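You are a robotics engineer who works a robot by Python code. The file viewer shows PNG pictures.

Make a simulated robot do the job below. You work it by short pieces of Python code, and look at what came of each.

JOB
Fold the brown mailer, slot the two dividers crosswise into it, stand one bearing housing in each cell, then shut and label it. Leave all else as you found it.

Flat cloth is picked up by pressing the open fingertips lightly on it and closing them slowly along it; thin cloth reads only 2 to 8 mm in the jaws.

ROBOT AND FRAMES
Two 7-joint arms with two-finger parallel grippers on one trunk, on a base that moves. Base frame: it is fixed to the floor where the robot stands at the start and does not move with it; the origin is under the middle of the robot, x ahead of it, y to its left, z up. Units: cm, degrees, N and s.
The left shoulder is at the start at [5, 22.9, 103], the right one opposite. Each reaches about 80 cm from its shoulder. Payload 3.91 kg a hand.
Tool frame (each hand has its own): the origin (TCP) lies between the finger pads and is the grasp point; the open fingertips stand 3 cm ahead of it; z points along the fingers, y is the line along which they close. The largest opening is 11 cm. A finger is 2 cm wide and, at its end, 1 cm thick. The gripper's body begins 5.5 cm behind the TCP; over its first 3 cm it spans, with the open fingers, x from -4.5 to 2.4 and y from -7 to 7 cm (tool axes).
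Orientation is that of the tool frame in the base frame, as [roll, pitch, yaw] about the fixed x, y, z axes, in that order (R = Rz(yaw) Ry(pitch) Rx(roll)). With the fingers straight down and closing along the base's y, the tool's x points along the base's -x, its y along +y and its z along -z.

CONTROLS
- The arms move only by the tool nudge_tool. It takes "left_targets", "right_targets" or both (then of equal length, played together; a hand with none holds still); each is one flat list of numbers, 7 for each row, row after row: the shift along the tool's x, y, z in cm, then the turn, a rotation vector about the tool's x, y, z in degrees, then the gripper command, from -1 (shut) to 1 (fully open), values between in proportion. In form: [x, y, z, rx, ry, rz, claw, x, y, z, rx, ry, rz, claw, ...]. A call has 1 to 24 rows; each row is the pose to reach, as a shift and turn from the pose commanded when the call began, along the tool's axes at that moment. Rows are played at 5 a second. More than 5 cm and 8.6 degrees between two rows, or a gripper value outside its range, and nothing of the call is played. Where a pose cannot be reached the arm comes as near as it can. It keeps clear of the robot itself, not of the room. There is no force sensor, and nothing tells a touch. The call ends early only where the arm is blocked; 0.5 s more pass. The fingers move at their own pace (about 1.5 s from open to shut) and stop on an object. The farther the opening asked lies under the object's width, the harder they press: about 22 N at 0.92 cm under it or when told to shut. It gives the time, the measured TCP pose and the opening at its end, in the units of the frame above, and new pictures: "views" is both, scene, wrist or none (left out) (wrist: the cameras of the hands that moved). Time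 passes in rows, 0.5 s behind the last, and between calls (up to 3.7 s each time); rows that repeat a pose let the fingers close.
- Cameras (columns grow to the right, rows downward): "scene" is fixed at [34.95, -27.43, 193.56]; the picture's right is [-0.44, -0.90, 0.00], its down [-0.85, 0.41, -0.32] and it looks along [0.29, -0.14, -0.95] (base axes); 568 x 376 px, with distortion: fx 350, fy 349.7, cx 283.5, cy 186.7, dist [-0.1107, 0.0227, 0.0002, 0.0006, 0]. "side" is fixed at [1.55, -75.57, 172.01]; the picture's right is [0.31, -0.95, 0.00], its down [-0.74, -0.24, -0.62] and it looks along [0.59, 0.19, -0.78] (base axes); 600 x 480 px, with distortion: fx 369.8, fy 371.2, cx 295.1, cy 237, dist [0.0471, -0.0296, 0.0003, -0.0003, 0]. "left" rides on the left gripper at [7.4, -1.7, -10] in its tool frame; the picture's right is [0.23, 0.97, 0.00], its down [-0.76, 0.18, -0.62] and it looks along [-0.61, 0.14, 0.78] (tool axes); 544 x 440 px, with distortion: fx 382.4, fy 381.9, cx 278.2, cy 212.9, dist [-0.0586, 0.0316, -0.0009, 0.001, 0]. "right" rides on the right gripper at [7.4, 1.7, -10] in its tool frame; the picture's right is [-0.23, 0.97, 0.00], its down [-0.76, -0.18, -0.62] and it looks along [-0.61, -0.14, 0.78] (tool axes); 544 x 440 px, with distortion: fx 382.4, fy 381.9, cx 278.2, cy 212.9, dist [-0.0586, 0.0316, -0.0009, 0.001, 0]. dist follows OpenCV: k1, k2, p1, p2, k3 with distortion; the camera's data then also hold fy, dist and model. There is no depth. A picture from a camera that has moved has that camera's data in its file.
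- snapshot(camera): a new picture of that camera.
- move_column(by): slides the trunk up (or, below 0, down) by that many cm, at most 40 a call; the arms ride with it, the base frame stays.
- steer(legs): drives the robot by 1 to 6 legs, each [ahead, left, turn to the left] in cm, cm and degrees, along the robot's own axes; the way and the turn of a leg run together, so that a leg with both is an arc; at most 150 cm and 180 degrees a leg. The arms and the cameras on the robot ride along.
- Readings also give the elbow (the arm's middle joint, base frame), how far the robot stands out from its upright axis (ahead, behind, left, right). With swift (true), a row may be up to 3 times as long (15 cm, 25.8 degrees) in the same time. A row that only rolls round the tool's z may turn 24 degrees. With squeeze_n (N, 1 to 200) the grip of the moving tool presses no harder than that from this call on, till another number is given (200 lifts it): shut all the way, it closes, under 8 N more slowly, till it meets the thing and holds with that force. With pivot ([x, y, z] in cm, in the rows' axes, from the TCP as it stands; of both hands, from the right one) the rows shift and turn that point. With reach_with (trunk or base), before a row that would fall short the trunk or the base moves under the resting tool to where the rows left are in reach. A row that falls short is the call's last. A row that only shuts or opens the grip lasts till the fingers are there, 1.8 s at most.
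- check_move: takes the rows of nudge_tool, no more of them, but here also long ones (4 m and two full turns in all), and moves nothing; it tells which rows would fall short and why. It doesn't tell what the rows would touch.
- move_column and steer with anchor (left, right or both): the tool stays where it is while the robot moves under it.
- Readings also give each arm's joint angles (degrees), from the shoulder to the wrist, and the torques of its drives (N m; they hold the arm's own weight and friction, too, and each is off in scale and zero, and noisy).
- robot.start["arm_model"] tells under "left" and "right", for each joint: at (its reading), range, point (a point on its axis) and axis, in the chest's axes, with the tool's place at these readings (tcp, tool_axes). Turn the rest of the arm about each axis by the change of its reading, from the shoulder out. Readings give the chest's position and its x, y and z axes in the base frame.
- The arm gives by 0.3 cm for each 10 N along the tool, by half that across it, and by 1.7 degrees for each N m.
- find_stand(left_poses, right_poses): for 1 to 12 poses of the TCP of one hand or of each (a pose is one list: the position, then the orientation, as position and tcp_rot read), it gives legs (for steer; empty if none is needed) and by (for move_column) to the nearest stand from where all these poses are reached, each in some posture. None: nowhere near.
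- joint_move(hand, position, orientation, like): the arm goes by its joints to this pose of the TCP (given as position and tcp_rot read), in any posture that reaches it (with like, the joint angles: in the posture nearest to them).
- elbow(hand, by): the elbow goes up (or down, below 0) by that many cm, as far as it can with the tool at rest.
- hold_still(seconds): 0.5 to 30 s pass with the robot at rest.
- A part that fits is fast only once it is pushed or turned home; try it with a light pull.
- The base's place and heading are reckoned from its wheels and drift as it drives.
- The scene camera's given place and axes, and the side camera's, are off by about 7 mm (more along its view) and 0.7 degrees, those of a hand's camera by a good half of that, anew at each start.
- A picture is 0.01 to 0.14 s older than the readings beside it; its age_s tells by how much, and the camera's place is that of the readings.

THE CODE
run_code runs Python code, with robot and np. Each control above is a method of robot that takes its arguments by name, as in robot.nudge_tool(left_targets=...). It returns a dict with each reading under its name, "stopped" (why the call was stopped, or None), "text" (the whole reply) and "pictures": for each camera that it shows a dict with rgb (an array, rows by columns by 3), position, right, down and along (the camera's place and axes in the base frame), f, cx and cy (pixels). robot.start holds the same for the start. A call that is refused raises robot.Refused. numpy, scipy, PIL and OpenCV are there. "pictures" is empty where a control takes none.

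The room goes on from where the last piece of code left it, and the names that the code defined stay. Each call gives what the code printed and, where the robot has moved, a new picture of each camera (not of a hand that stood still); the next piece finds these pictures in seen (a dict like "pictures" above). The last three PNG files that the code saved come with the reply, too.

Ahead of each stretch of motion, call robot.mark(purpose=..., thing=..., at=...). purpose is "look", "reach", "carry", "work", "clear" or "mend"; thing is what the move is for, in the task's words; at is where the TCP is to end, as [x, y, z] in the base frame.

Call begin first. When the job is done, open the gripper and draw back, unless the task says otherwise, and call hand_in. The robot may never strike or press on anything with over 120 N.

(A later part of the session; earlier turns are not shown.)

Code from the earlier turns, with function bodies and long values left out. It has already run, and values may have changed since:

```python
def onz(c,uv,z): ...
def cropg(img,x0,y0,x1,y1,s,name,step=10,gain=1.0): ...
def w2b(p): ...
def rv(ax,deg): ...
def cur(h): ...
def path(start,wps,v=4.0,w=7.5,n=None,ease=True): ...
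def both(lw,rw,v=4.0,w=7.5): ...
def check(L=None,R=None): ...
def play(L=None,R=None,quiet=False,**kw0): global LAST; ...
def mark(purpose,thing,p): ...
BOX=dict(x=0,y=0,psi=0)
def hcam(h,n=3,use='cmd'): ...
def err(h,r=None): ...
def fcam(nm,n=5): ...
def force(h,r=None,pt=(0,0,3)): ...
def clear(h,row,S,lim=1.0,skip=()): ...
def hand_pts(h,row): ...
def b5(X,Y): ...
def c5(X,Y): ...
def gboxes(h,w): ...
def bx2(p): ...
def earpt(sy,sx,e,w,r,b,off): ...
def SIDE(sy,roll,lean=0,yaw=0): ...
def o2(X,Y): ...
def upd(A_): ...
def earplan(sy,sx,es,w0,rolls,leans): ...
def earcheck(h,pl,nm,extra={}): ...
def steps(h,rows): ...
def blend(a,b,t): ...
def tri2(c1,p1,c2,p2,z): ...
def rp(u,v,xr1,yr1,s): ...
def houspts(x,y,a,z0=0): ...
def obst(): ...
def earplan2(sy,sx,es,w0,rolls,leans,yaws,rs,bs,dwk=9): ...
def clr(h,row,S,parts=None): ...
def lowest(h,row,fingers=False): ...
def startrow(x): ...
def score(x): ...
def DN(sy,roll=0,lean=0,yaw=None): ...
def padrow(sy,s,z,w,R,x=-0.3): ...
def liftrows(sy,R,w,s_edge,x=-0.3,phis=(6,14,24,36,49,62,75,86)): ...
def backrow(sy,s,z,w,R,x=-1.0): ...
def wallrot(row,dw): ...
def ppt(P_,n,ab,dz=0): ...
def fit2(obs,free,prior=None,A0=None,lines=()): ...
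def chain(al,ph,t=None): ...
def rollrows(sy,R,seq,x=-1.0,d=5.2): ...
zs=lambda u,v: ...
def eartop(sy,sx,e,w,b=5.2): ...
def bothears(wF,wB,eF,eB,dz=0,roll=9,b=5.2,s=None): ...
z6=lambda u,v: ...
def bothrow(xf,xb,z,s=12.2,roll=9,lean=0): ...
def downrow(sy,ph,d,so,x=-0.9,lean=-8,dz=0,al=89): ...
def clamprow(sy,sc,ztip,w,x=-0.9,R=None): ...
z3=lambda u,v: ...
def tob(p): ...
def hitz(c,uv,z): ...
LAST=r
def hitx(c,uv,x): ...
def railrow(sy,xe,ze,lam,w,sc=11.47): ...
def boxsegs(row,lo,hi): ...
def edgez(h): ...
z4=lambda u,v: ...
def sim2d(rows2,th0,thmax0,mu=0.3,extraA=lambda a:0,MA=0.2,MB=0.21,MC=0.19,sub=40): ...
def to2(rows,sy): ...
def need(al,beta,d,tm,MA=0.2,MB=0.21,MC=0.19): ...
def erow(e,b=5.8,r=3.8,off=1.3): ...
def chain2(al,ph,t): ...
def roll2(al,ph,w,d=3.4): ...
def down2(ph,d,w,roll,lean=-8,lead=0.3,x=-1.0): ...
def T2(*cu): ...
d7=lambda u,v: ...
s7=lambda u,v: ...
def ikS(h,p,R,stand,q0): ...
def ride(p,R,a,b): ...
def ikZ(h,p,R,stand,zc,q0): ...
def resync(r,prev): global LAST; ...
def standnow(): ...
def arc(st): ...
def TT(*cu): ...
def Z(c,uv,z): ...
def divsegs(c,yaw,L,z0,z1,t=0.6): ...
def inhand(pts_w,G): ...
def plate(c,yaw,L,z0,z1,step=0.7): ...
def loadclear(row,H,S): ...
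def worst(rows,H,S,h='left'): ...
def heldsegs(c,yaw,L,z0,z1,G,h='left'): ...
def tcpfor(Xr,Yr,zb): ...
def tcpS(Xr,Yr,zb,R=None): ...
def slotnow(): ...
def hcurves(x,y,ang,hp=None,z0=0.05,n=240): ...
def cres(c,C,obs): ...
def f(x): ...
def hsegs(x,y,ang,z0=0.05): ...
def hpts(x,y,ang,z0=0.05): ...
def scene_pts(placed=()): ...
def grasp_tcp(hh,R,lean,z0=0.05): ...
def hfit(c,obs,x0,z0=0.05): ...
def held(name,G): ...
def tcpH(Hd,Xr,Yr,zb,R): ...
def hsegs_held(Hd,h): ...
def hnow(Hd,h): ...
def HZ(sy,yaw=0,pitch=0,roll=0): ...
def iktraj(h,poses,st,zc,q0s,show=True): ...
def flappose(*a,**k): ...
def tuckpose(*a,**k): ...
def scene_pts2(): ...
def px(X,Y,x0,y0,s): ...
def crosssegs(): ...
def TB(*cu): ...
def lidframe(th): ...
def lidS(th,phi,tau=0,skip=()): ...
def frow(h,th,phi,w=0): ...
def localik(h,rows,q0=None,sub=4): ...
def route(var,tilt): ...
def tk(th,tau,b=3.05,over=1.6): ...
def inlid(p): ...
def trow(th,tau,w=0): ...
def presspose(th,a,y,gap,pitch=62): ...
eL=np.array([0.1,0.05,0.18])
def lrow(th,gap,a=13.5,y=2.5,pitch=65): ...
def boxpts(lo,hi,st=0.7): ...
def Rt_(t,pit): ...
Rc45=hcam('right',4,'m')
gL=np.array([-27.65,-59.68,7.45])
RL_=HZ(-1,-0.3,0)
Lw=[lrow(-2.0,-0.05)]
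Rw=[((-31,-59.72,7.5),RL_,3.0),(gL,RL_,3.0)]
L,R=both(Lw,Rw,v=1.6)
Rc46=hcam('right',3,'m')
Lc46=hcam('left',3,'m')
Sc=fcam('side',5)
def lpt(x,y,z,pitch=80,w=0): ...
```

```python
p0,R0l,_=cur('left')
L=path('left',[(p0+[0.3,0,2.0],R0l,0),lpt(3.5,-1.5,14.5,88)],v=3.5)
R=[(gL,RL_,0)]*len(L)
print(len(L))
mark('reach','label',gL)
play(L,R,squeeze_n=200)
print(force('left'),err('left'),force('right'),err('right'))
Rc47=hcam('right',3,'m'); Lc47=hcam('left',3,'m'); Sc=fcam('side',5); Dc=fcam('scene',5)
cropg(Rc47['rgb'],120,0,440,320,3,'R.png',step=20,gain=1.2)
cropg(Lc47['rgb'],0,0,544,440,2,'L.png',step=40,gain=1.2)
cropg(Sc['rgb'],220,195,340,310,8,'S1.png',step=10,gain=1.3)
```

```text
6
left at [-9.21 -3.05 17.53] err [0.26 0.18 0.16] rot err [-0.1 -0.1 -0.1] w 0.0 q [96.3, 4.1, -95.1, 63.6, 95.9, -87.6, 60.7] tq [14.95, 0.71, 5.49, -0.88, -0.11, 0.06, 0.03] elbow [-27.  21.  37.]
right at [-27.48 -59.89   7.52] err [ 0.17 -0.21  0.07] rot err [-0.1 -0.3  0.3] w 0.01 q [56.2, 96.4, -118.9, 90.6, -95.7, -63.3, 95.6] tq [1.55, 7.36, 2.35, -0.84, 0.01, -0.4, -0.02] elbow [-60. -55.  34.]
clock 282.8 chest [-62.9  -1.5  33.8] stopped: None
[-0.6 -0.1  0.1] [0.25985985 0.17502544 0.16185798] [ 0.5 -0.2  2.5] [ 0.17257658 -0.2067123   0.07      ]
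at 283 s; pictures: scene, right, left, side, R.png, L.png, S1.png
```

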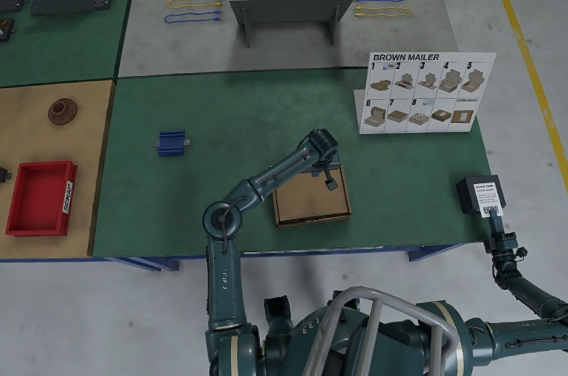

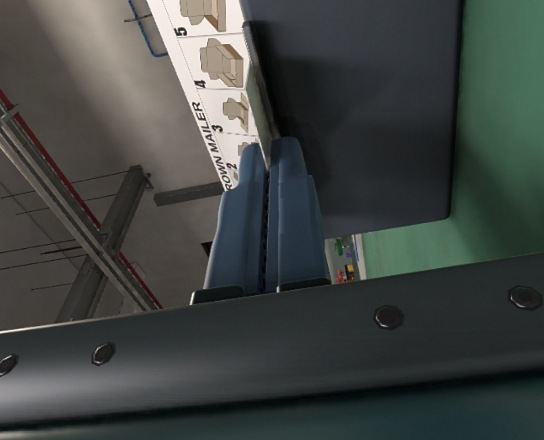

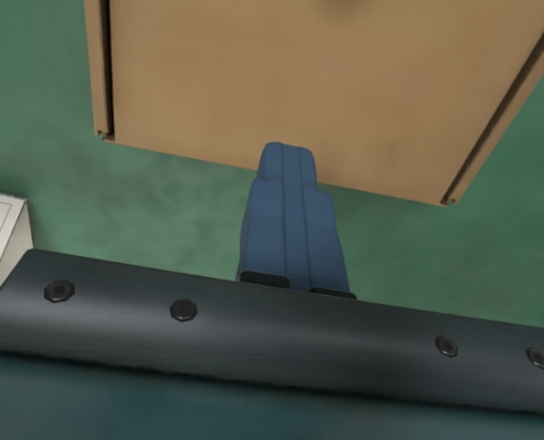

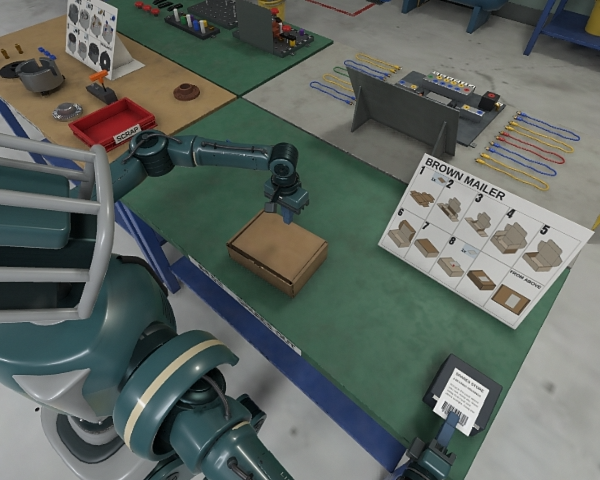

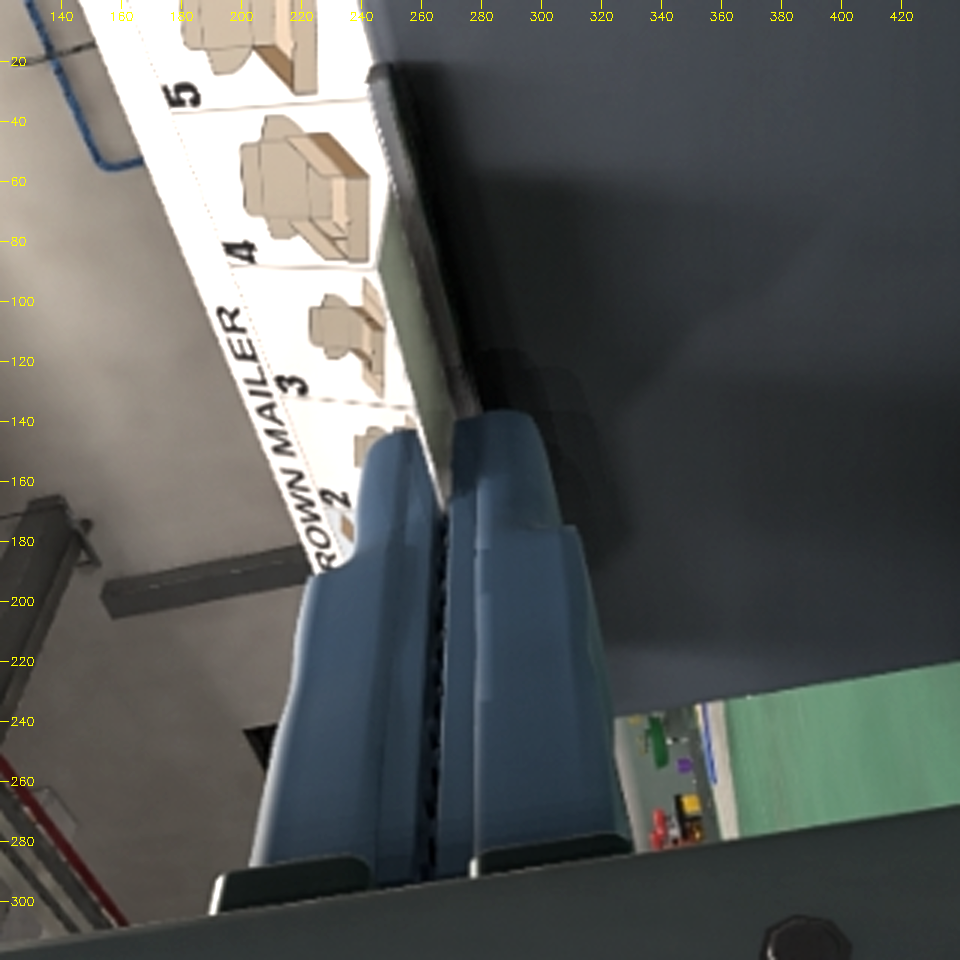

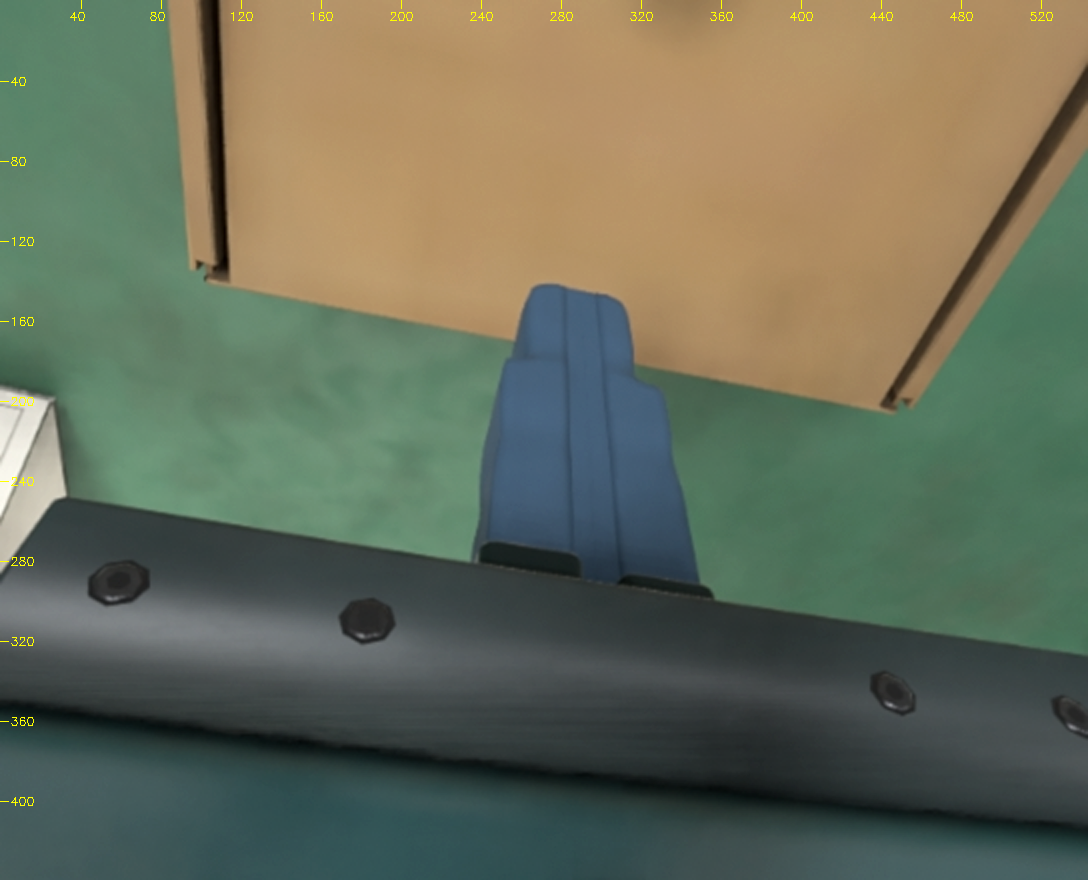

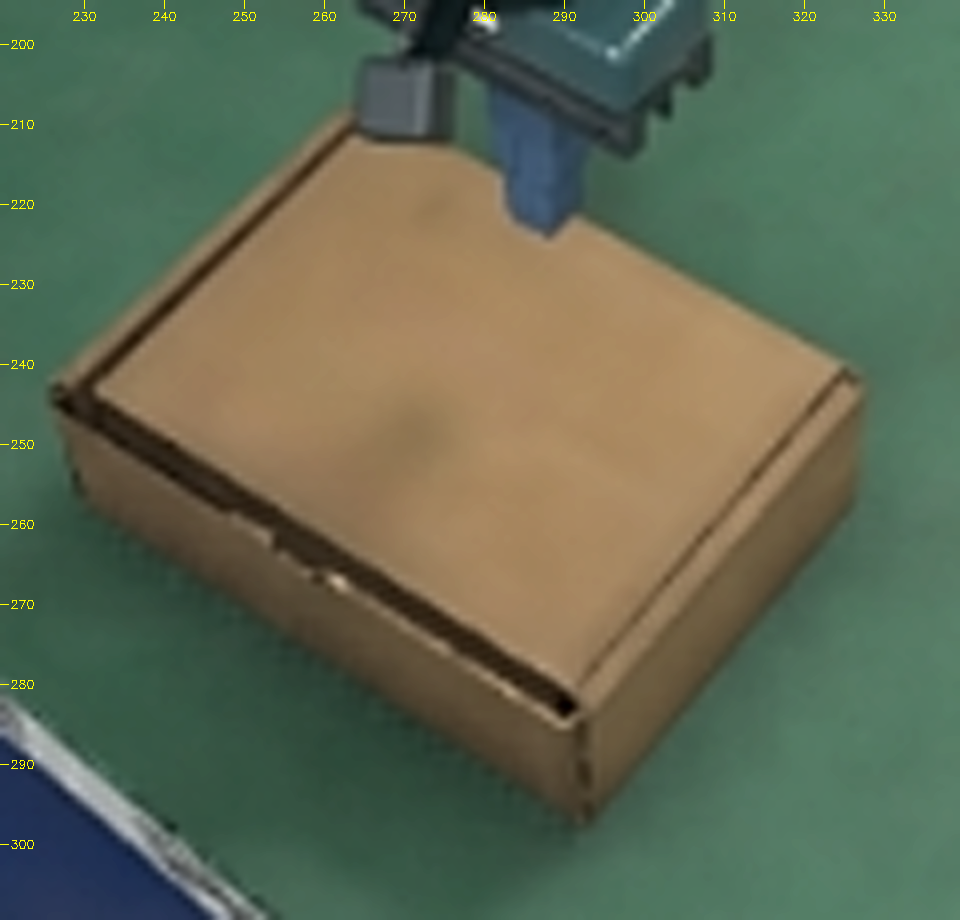

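```python
piv=np.array([-15.2,-59.68,7.45])
def peel(a,d):
    Rr=rv([0,1,0],a); return (piv+Rr@(gL-piv)+np.array(d),Rr@RL_,0)
wps=[peel(4,(-0.1,0,0.1)),peel(9,(-0.8,0,0.9)),peel(10,(-1.5,0,2.5))]
R=path('right',wps,v=1.3)
print(len(R),R[-1][0])
check(None,R)
mark('work','label',R[-1][0])
play(None,R)
print(force('right'),err('right'))
Rc48=hcam('right',3,'m'); Sc=fcam('side',5); Dc=fcam('scene',5)
cropg(Rc48['rgb'],120,0,440,320,3,'R.png',step=20,gain=1.2)
cropg(Sc['rgb'],410,340,510,460,8,'S1.png',step=10,gain=1.1)
cropg(Dc['rgb'],445,165,525,260,9,'D1.png',step=10,gain=1.1)
```

```text
5 [-28.96085653 -59.68        12.11191981]
5 rows: every row is in reach
left at [-9.21 -3.05 17.51] err [0.26 0.18 0.14] rot err [-0.2 -0.3  0.1] w 0.0 q [96.3, 4.2, -95.1, 64.0, 95.7, -87.4, 61.0] tq [15.22, 0.29, 5.37, -0.88, -0.02, 0.0, -0.02] elbow [-27.  22.  37.]
right at [-28.8  -59.84  12.03] err [ 0.17 -0.16 -0.08] rot err [0.4 0.1 0.4] w 0.01 q [55.1, 110.6, -106.5, 102.4, -104.4, -41.6, 101.5] tq [1.71, 8.59, 3.76, -0.45, 0.23, -1.03, -0.1] elbow [-66. -54.  39.]
clock 284.3 chest [-62.9  -1.5  33.8] stopped: None
[ 2.5 -0.  -0.9] [ 0.16576385 -0.16036854 -0.08191981]
at 284 s; pictures: scene, right, side, R.png, S1.png, D1.png
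```

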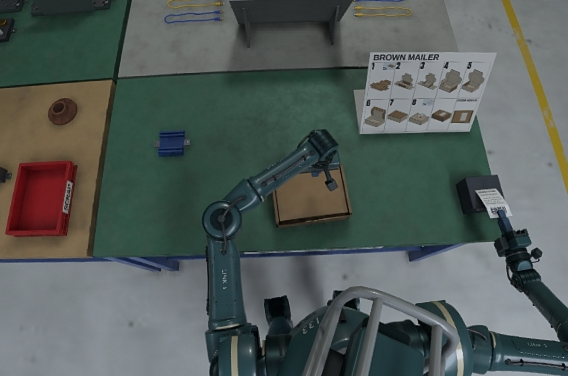

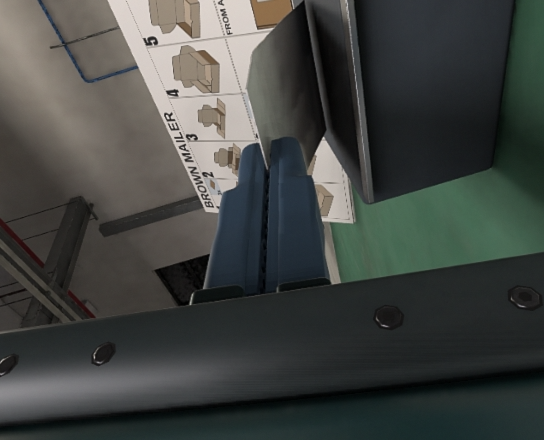

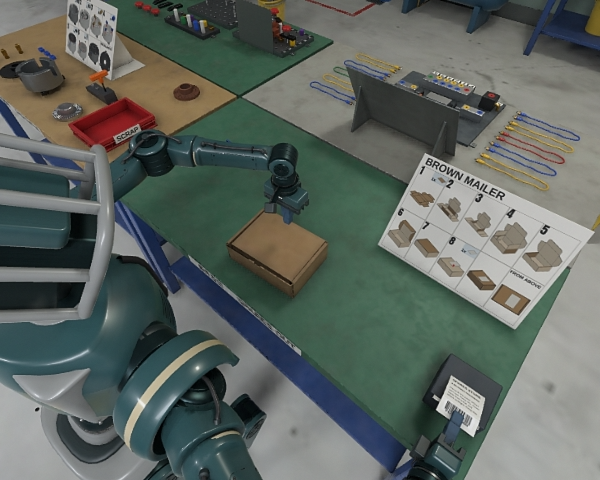

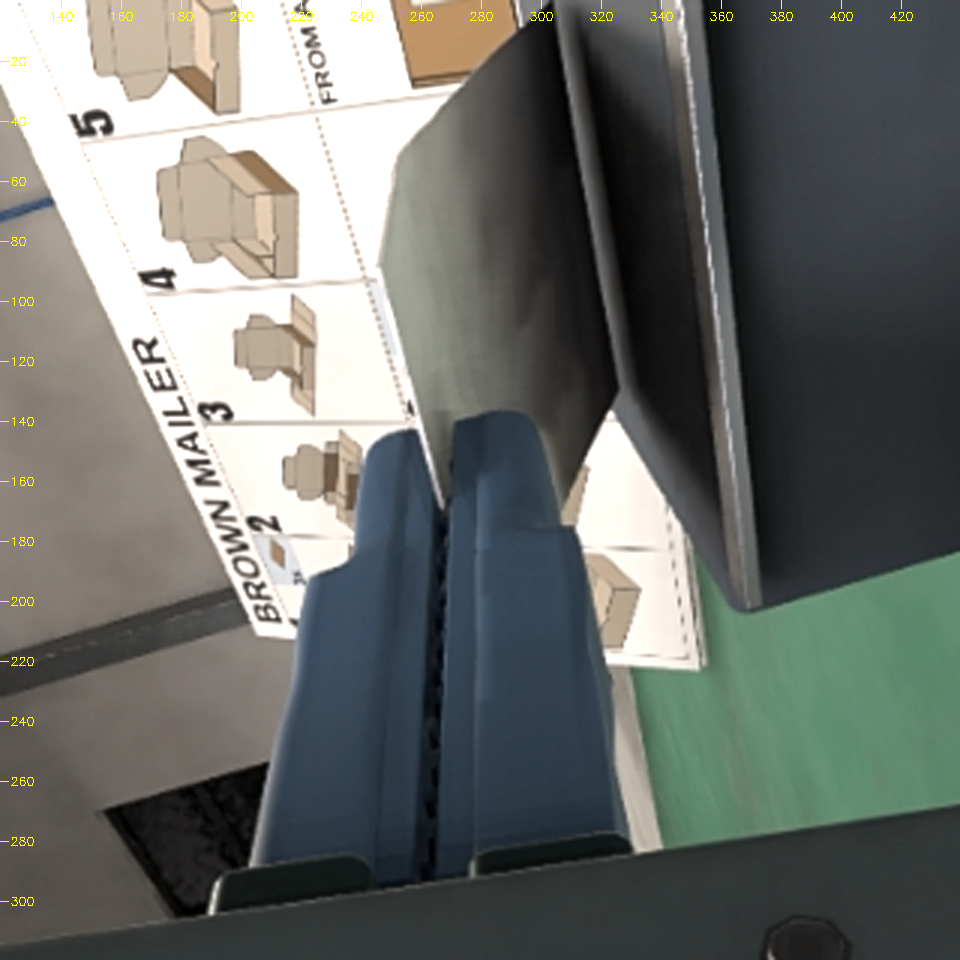

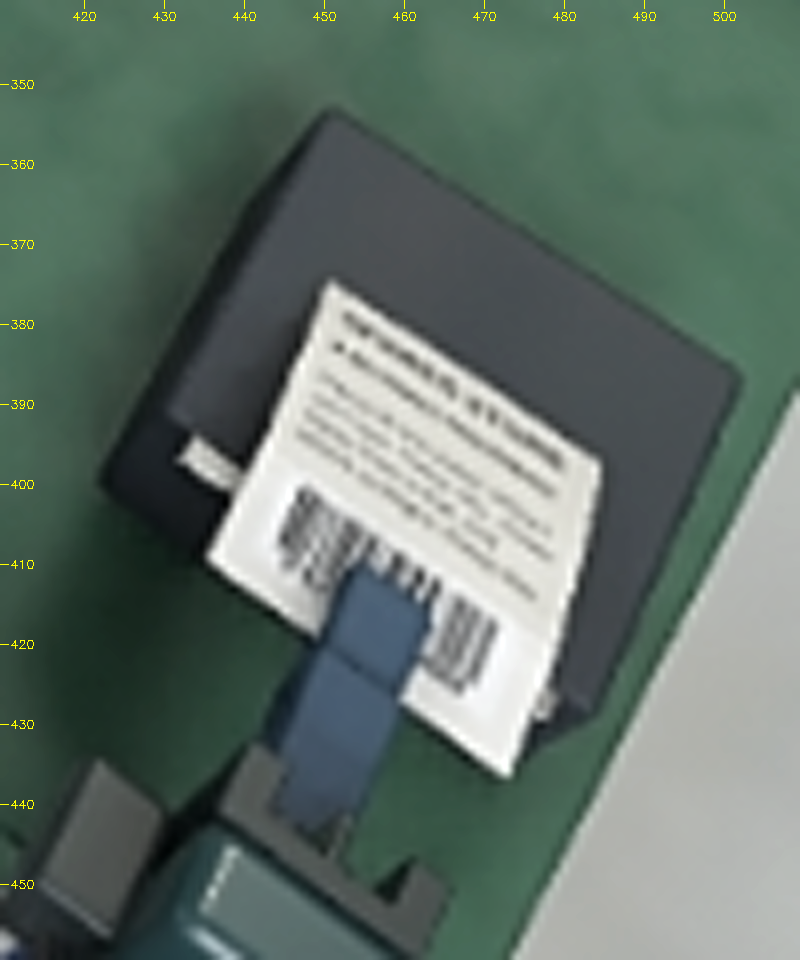

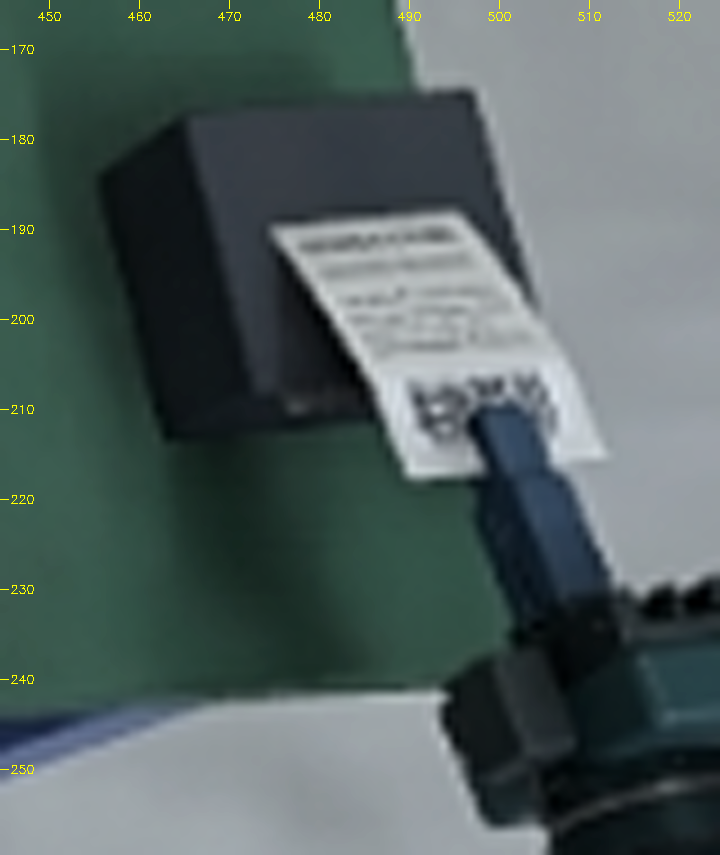

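```python
print('BL',TT((Sc,(450.6,374.3)),(Dc,(474.3,189.7))),'BR',TT((Sc,(484.7,397.2)),(Dc,(495.7,187.7))))
print('FL',TT((Sc,(435.2,409.3)),(Dc,(489.8,217.8))),'FR',TT((Sc,(473.2,436.7)),(Dc,(512.2,215.5))))
print('BL w/ right',TT((Sc,(450.6,374.3)),(Rc48,(325.5,131))))
print('kink R',TT((Sc,(479.3,419)),(Rc48,(252.5,52))),'FR',TT((Sc,(473.2,436.7)),(Rc48,(246,88))))
cropg(Rc48['rgb'],220,0,360,140,7,'R.png',step=10,gain=1.8)
```

```text
BL (array([-17.39, -55.83,   7.78]), array([0.3, 0.2])) BR (array([-17.55, -63.35,   8.09]), array([0.2, 0.1]))
FL (array([-27.95, -55.74,  12.11]), array([0.5, 0.3])) FR (array([-28.05, -63.36,  12.25]), array([0.7, 0.4]))
BL w/ right (array([-17.24, -55.94,   7.74]), array([0.5, 1.5]))
kink R (array([-23.71, -63.47,  11.2 ]), array([0.4, 2.1])) FR (array([-27.72, -63.58,  11.84]), array([0.4, 2.6]))
at 284 s; pictures: R.png
```

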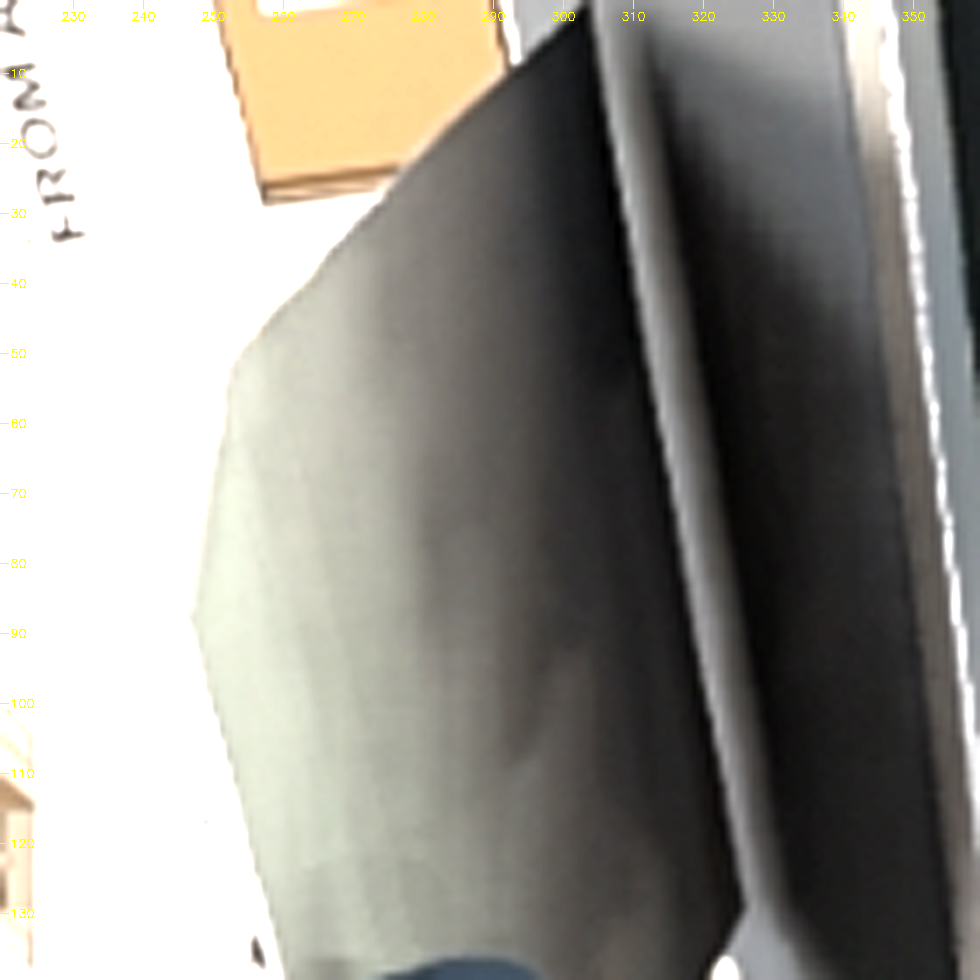

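```python
RP=HZ(-1,BOX['psi']-0.3,8)
hov=bx2((-8.5,-1.85,16.5))
wps=[((-29.3,-58.2,15.2),HZ(-1,0,9),0),((-28,-48,16.8),HZ(-1,0.5,8),0),((-24,-22,17),RP,0),(hov,RP,0)]
R=path('right',wps,v=4.2)
check(None,R)
R2=path(R[-1],[(bx2((-5.4,-1.85,12)),RP,0),(bx2((-6,-1.85,9)),HZ(-1,BOX['psi']-0.3,6),0)])
check(None,R+R2)
print(localik('right',R+R2))
```

```text
15 rows: right hand would fall short: row 7, 8, 9, 10, 11, 12, 13, 14, 15 (row 7: joint 4 at its end (1 is at the shoulder); short by 0.6 cm and 0.0 degrees; another posture of the arm reaches the last pose; with reach_with the robot looks for a place from which the rows are in reach)
19 rows: right hand would fall short: row 7, 8, 9, 10, 11, 12, 13, 14, 15, 16, 17 (row 7: joint 4 at its end (1 is at the shoulder); short by 0.6 cm and 0.0 degrees; another posture of the arm reaches the last pose; with reach_with the robot looks for a place from which the rows are in reach)
[(array([  54.8732243 ,  114.21526962, -104.503273  ,  106.82953667,
       -103.7469961 ,  -40.0600705 ,  100.24788766]), np.float64(0.00011143200361696172), array([-67.15436935, -53.49940139,  39.68911844])), (array([  56.48600792,  117.60780106, -103.26996545,  115.41387884,
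        -98.50182985,  -36.83933506,   92.81889069]), np.float64(0.00011412046002079141), array([-68.70387358, -52.80476407,  40.39609767])), (array([  59.0779334 ,  117.97312879, -104.2653811 ,  123.28224757,
        -88.68177886,  -34.95012194,   79.96829361]), np.float64(0.00019722441826400643), array([-69.17000202, -52.71959256,  39.9693398 ])), (array([  60.26482231,  116.31900217, -105.28187865,  130.13821922,
        -77.19568711,  -36.16918701,   65.59405831]), np.float64(0.0005641608403441442), array([-68.60604739, -53.07432072,  39.30145954])), (array([  59.59995121,  112.7513523 , -105.23923888,  136.20443431,
        -65.94804542,  -40.2947367 ,   51.84976235]), np.float64(0.0016092651044812133), array([-66.98339125, -53.76710234,  38.51227189])), (array([  58.33785351,  107.1631849 , -104.55456298,  141.29321877,
        -56.48869176,  -46.75922949,   39.91661144]), np.float64(0.0037039638647257942), array([-64.38807254, -54.62438463,  37.20222852])), (array([  57.45630616,   99.50626869, -103.80705617,  144.        ,
        -48.92804847,  -54.92250522,   29.71461454]), np.float64(0.9182079131097061), array([-60.87071307, -55.32971619,  35.12003576])), (array([  57.08014158,   90.01878642, -103.05274217,  144.        ,
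        -43.0929358 ,  -64.26903624,   21.18803577]), np.float64(2.7578294968924673), array([-56.53185723, -55.43663022,  32.36586907])), (array([  56.8740532 ,   78.8675247 , -101.98692696,  144.        ,
        -38.63251536,  -74.2286694 ,   14.1549875 ]), np.float64(3.297702280696468), array([-51.52040381, -54.4765843 ,  29.13032743])), (array([  56.47564533,   66.78985005, -100.32169694,  144.        ,
        -35.28489735,  -83.73757607,    8.35238796]), np.float64(2.6092312269200693), array([-46.41889538, -52.15504108,  25.75301364])), (array([ 55.5912717 ,  54.82361115, -98.00537505, 144.        ,
       -32.98971808, -91.74215304,   3.40161609]), np.float64(0.9737943613170392), array([-42.0004665 , -48.63915222,  22.56136263])), (array([ 54.06051422,  43.89440357, -95.21298688, 141.73587749,
       -31.87340066, -97.33227886,  -1.04514571]), np.float64(0.004505474374826319), array([-38.81362136, -44.50080861,  19.72868873])), (array([  51.9461303 ,   34.00559687,  -92.229984  ,  136.66598632,
        -31.93319849, -100.52699742,   -5.2410453 ]), np.float64(0.0027022585235736162), array([-36.84224502, -40.12481842,  17.20697039])), (array([  49.55542849,   24.96563729,  -89.40317512,  130.61417436,
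        -32.95239315, -101.71230192,   -9.07038007]), np.float64(0.0019471180042543524), array([-35.86491352, -35.7162263 ,  15.03494678])), (array([  47.18401679,   20.64812146,  -87.1177077 ,  127.27191915,
        -34.42020424, -101.0714109 ,  -11.71978357]), np.float64(0.0016231969649705366), array([-36.04337275, -33.50753873,  13.67693139])), (array([ 45.3893682 ,  21.05832494, -85.34506236, 124.80355193,
       -35.05933268, -97.54343663, -11.56482275]), np.float64(0.0010289147944118951), array([-36.68860818, -33.72377231,  13.09297027])), (array([ 43.73796733,  21.63018575, -84.89778774, 119.81165134,
       -36.15151003, -92.52963735,  -8.78043407]), np.float64(0.000511807120617695), array([-37.34817431, -34.02017739,  12.56898746])), (array([ 40.9858153 ,  21.90839592, -86.58395783, 115.62004143,
       -40.68377236, -89.50590746,  -4.94967703]), np.float64(0.00031982638553299707), array([-38.46472856, -34.15874009,  11.60162898])), (array([ 39.02928636,  21.94282142, -87.42645189, 113.89789817,
       -43.9063746 , -88.52427694,  -3.19267035]), np.float64(0.00026949790859096326), array([-39.25968352, -34.17455281,  10.93614821]))]
at 284 s; pictures: scene, side
```

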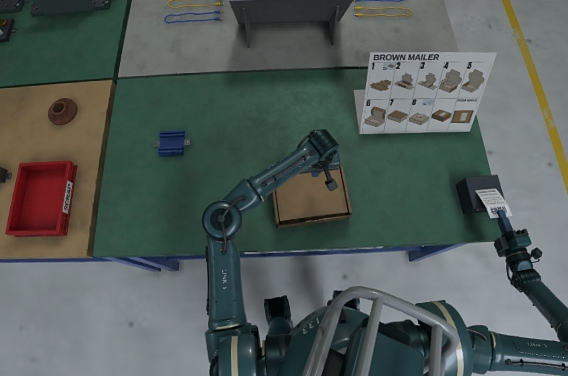

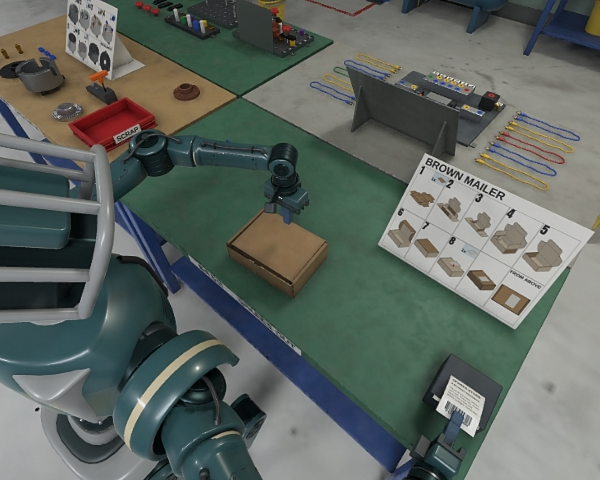

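```python
hov=bx2((-8.0,-1.85,16.0))
wps=[((-28.3,-58.0,15.0),HZ(-1,0,9),0),((-22.5,-46,15.6),HZ(-1,0.5,8),0),((-19,-27,15.6),RP,0),(hov,RP,0)]
R=path('right',wps,v=4.2)
check(None,R)
R2=path(R[-1],[(bx2((-5.4,-1.85,12)),RP,0),(bx2((-6,-1.85,9)),HZ(-1,BOX['psi']-0.3,6),0)])
check(None,R+R2)
for (q,e_,el),r_ in zip(localik('right',R+R2),R+R2): print(r_[0].round(1),q.round(0),round(e_,2),el.round(0))
```

```text
16 rows: every row is in reach
20 rows: every row is in reach
[-28.7 -58.9  13.9] [  55.  113. -104.  107. -103.  -39.  100.] 0.0 [-67. -54.  39.]
[-27.2 -55.8  15.3] [  58.  114. -103.  113.  -96.  -36.   91.] 0.0 [-67. -54.  39.]
[-25.3 -52.3  15.5] [  60.  112. -103.  118.  -85.  -33.   78.] 0.0 [-67. -54.  38.]
[-23.5 -48.8  15.6] [  61.  108. -102.  122.  -72.  -34.   64.] 0.0 [-65. -54.  37.]
[-22.2 -45.   15.6] [  61.  104. -101.  127.  -61.  -37.   51.] 0.0 [-63. -55.  36.]
[-21.2 -41.2  15.6] [  60.   99. -100.  131.  -51.  -42.   40.] 0.0 [-61. -55.  35.]
[-20.3 -37.4  15.6] [ 59.  93. -99. 134. -44. -48.  31.] 0.0 [-58. -55.  33.]
[-19.5 -33.4  15.6] [ 59.  86. -98. 136. -38. -55.  24.] 0.0 [-55. -55.  32.]
[-19.1 -29.5  15.6] [ 59.  79. -97. 137. -34. -63.  18.] 0.0 [-51. -54.  29.]
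[-19.  -25.5  15.6] [ 59.  70. -97. 138. -32. -71.  13.] 0.0 [-48. -53.  27.]
[-19.  -21.6  15.6] [ 58.  61. -96. 138. -30. -79.   9.] 0.0 [-44. -51.  25.]
[-19.1 -17.6  15.7] [ 57.  52. -95. 137. -29. -86.   5.] 0.0 [-41. -48.  22.]
[-19.4 -13.6  15.8] [ 56.  43. -94. 135. -29. -92.   1.] 0.0 [-38. -44.  20.]
[-19.8  -9.7  15.8] [ 54.  34. -93. 132. -29. -97.  -2.] 0.0 [-36. -40.  18.]
[-20.4  -5.8  15.9] [  52.   25.  -91.  128.  -31. -100.   -6.] 0.0 [-35. -36.  16.]
[-20.7  -3.8  16. ] [  49.   21.  -89.  126.  -33. -101.   -9.] 0.0 [-35. -34.  14.]
[-19.7  -3.8  15.1] [ 47.  21. -87. 124. -34. -98.  -9.] 0.0 [-36. -34.  14.]
[-18.3  -3.8  12.9] [ 46.  22. -87. 119. -35. -93.  -7.] 0.0 [-37. -34.  13.]
[-18.3  -3.8  10.3] [ 43.  22. -89. 115. -40. -91.  -3.] 0.0 [-38. -34.  12.]
[-18.8  -3.8   9. ] [ 41.  22. -89. 114. -43. -90.  -2.] 0.0 [-39. -34.  12.]
at 284 s; pictures: scene, side
```

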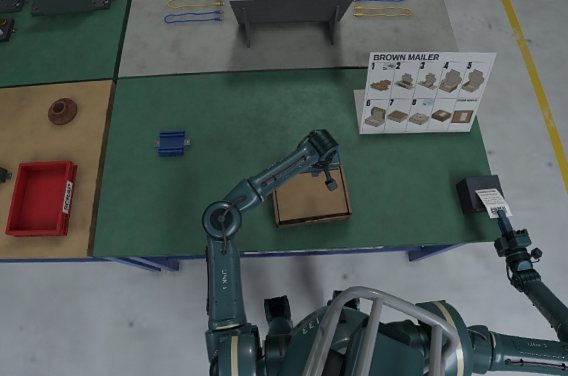

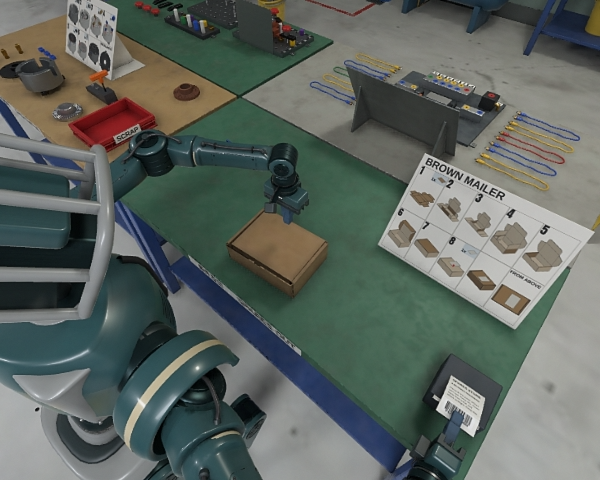

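```python
RP=HZ(-1,BOX['psi']-0.3,8)
hov=bx2((-7.5,-1.85,15.0))
wps=[((-28.3,-58.0,14.8),HZ(-1,0,9),0),((-22.5,-46,15.2),HZ(-1,0.5,8),0),((-19,-27,15.2),RP,0),(hov,RP,0)]
R=path('right',wps,v=4.2)
check(None,R)
mark('carry','label',hov)
play(None,R)
print(force('right'),err('right'))
Rc49=hcam('right',3,'m'); Lc49=hcam('left',3,'m'); Sc=fcam('side',5); Dc=fcam('scene',5)
cropg(Lc49['rgb'],0,0,544,440,2,'L.png',step=40,gain=1.0)
cropg(Sc['rgb'],220,195,340,310,8,'S1.png',step=10,gain=1.1)
cropg(Rc49['rgb'],0,0,544,440,2,'R.png',step=40,gain=1.2)
```

```text
16 rows: every row is in reach
left at [-9.22 -3.06 17.51] err [0.24 0.16 0.14] rot err [-0.2 -0.3  0.1] w 0.0 q [96.1, 4.2, -95.3, 64.0, 95.6, -87.1, 61.1] tq [15.39, 0.53, 5.55, -0.93, -0.05, 0.03, 0.0] elbow [-27.  21.  37.]
right at [-20.45  -3.86  15.06] err [-0.2  -0.06  0.06] rot err [0.2 0.  0.4] w 0.01 q [59.2, 21.3, -99.3, 124.8, -27.0, -104.2, 1.6] tq [9.46, -0.57, 4.23, 3.25, -0.94, 0.09, -0.03] elbow [-33. -34.  19.]
clock 288.0 chest [-63.   -1.4  34. ] stopped: None
[ 1.7 -0.4 -0.6] [-0.20291391 -0.05981488  0.06      ]
at 288 s; pictures: scene, right, side, L.png, S1.png, R.png
```

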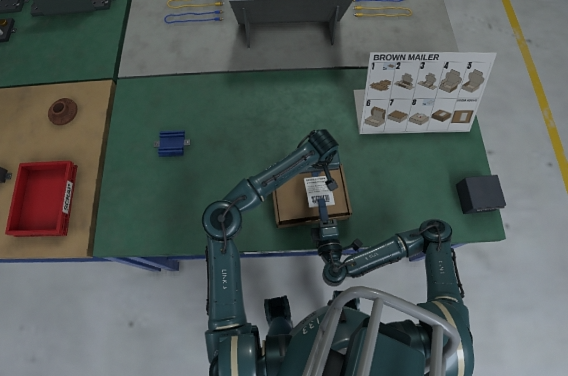

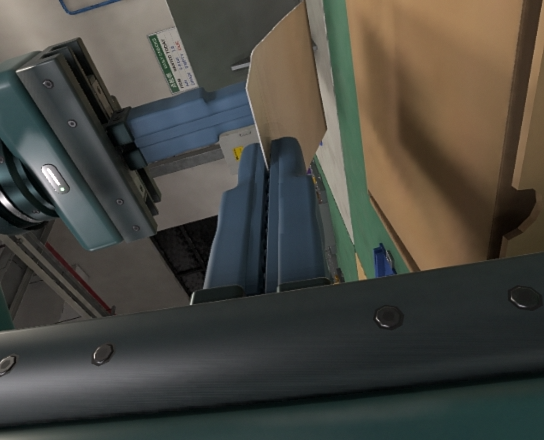

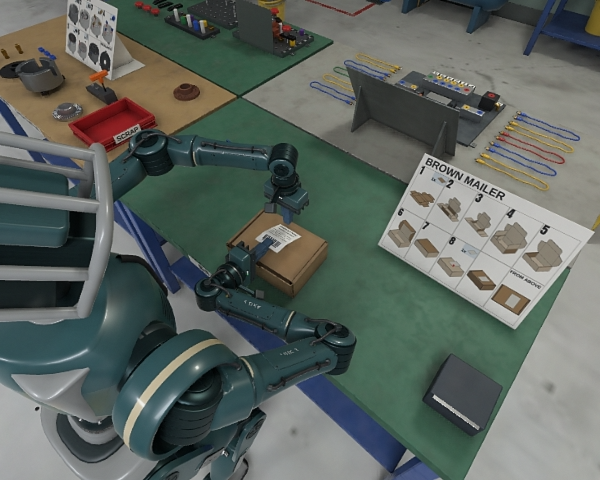

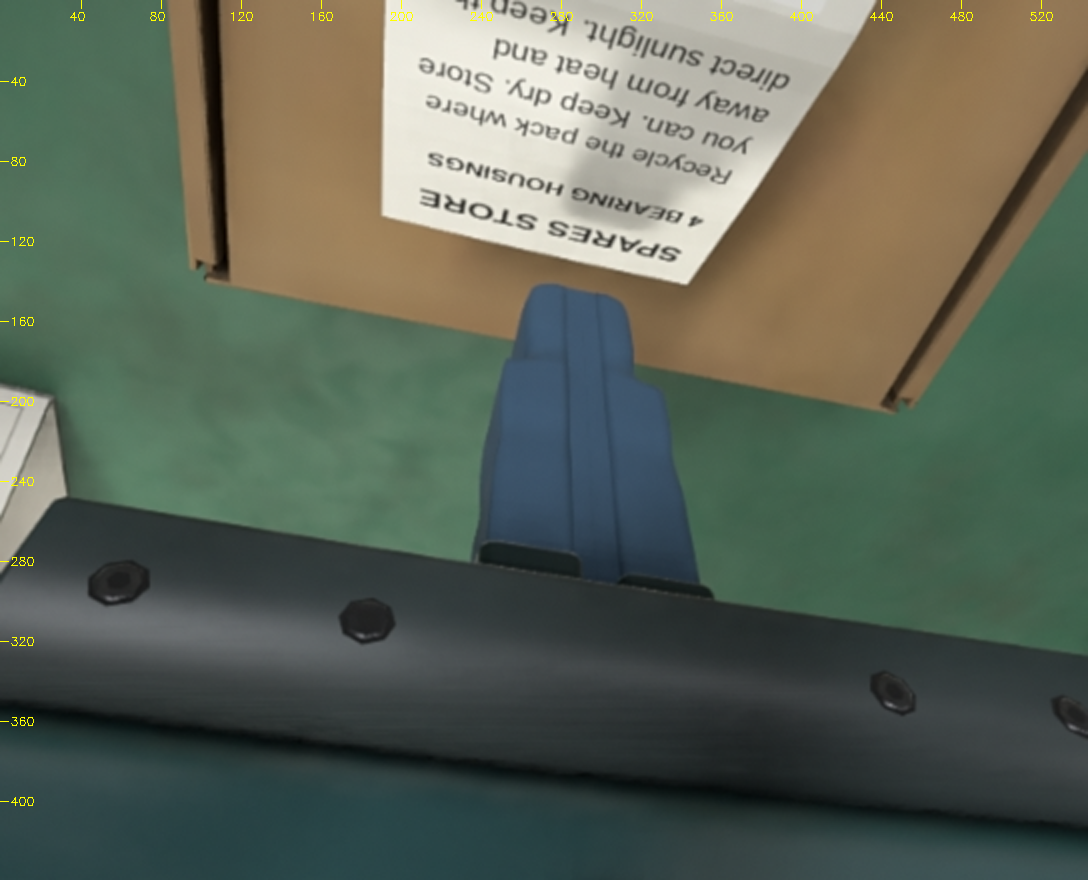

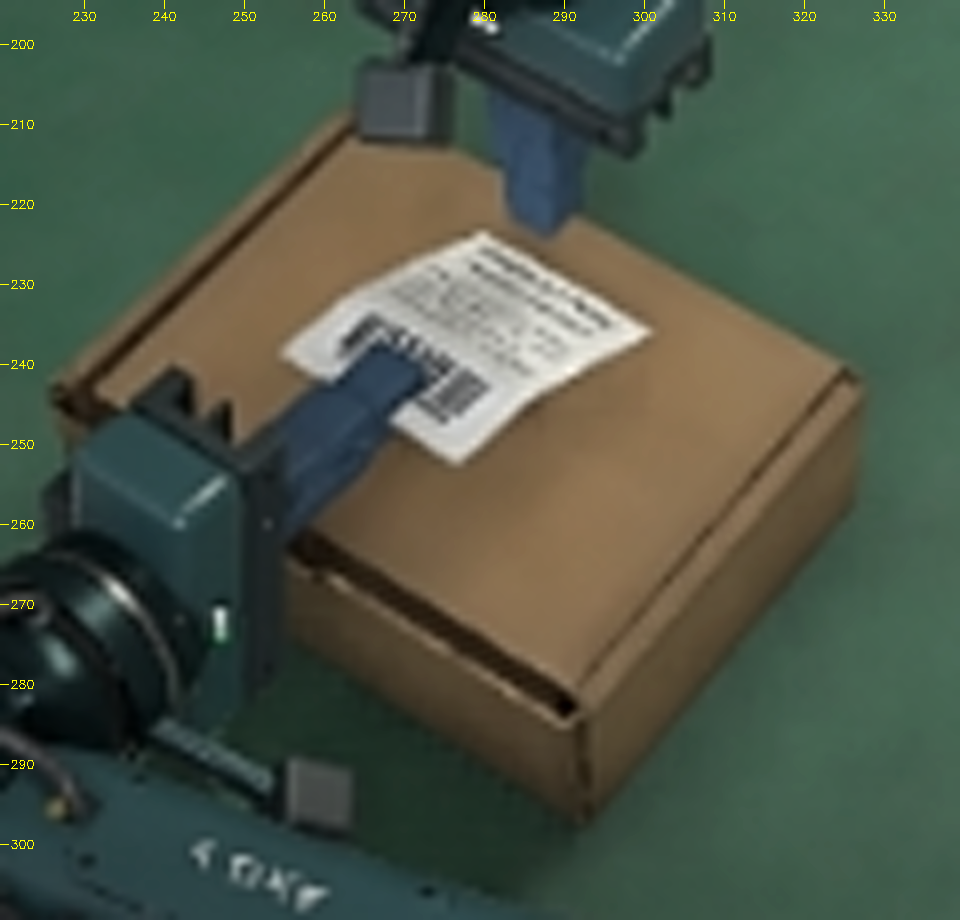

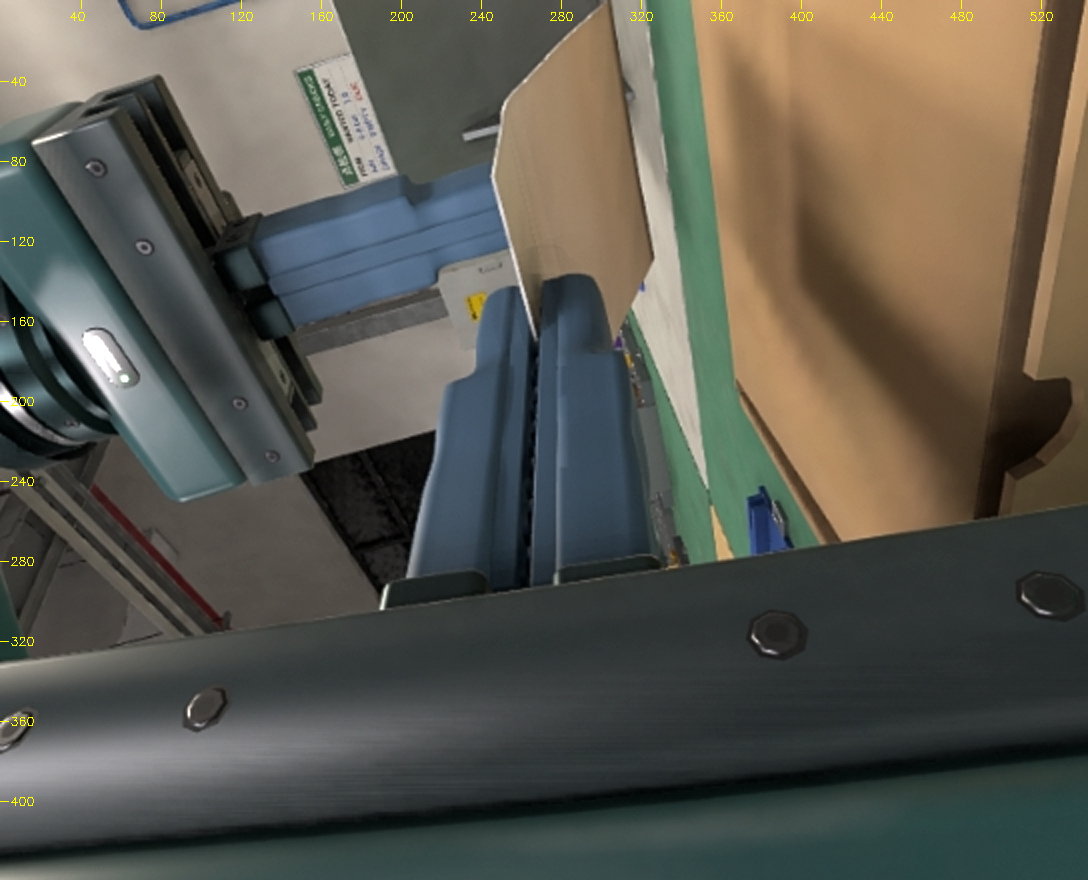

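```python
print('label BL',TB((Lc49,(343.5,142)),(Sc,(279.6,223.3))),TB((Lc49,(343.5,142)),(Rc49,(326,129))))
print('label BR',TB((Lc49,(190.5,107.5)),(Sc,(301,235.8))),TB((Lc49,(190.5,107.5)),(Rc49,(303,0.5))))
print('label FR',TB((Sc,(276.7,252.7)),(Rc49,(245.5,88))),'kink',TB((Sc,(285,245)),(Rc49,(251,52))))
for nm,uv in (('lid BR',(114,140.5)),('lid BL',(440,203.5)),('lid R0',(109,0)),('lid L0',(544,30))): print(nm,hitz(Lc49,uv,7.45))
print('lid FR',TB((Sc,(291,280.5)),(Lc46,(0,0))) if 0 else hitz(Sc,(291,281),7.1),'lid FL',hitz(Sc,(231,243),7.1))
cropg(Dc['rgb'],265,150,365,240,9,'D1.png',step=10,gain=1.2)
# board: FROM ABOVE
cropg(Sc['rgb'],485,278,537,320,18,'S2.png',step=5,gain=1.1)
cropg(Dc['rgb'],445,102,482,130,24,'D2.png',step=5,gain=1.1)
```

```text
label BL (array([ 3.47,  1.52, 11.56]), array([0.6, 0.1])) (array([ 3.76,  1.64, 11.07]), array([0.5, 0.4]))
label BR (array([ 3.71, -5.82, 11.07]), array([0.3, 0.1])) (array([ 3.67, -5.81, 11.11]), array([0.1, 0.1]))
label FR (array([-6.85, -5.83, 14.84]), array([0. , 0.1])) kink (array([-3.38, -5.84, 14.4 ]), array([0.1, 0.7]))
lid BR [  8.80979843 -10.69301448   7.45      ]
lid BL [ 8.58531925 10.82413044  7.45      ]
lid R0 [  0.92249399 -10.65748523   7.45      ]
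lid L0 [-2.78103527 10.31809145  7.45      ]
lid FR [ -7.66461533 -10.8945906    7.1       ] lid FL [-7.83117803 10.67195352  7.1       ]
at 288 s; pictures: D1.png, S2.png, D2.png
```

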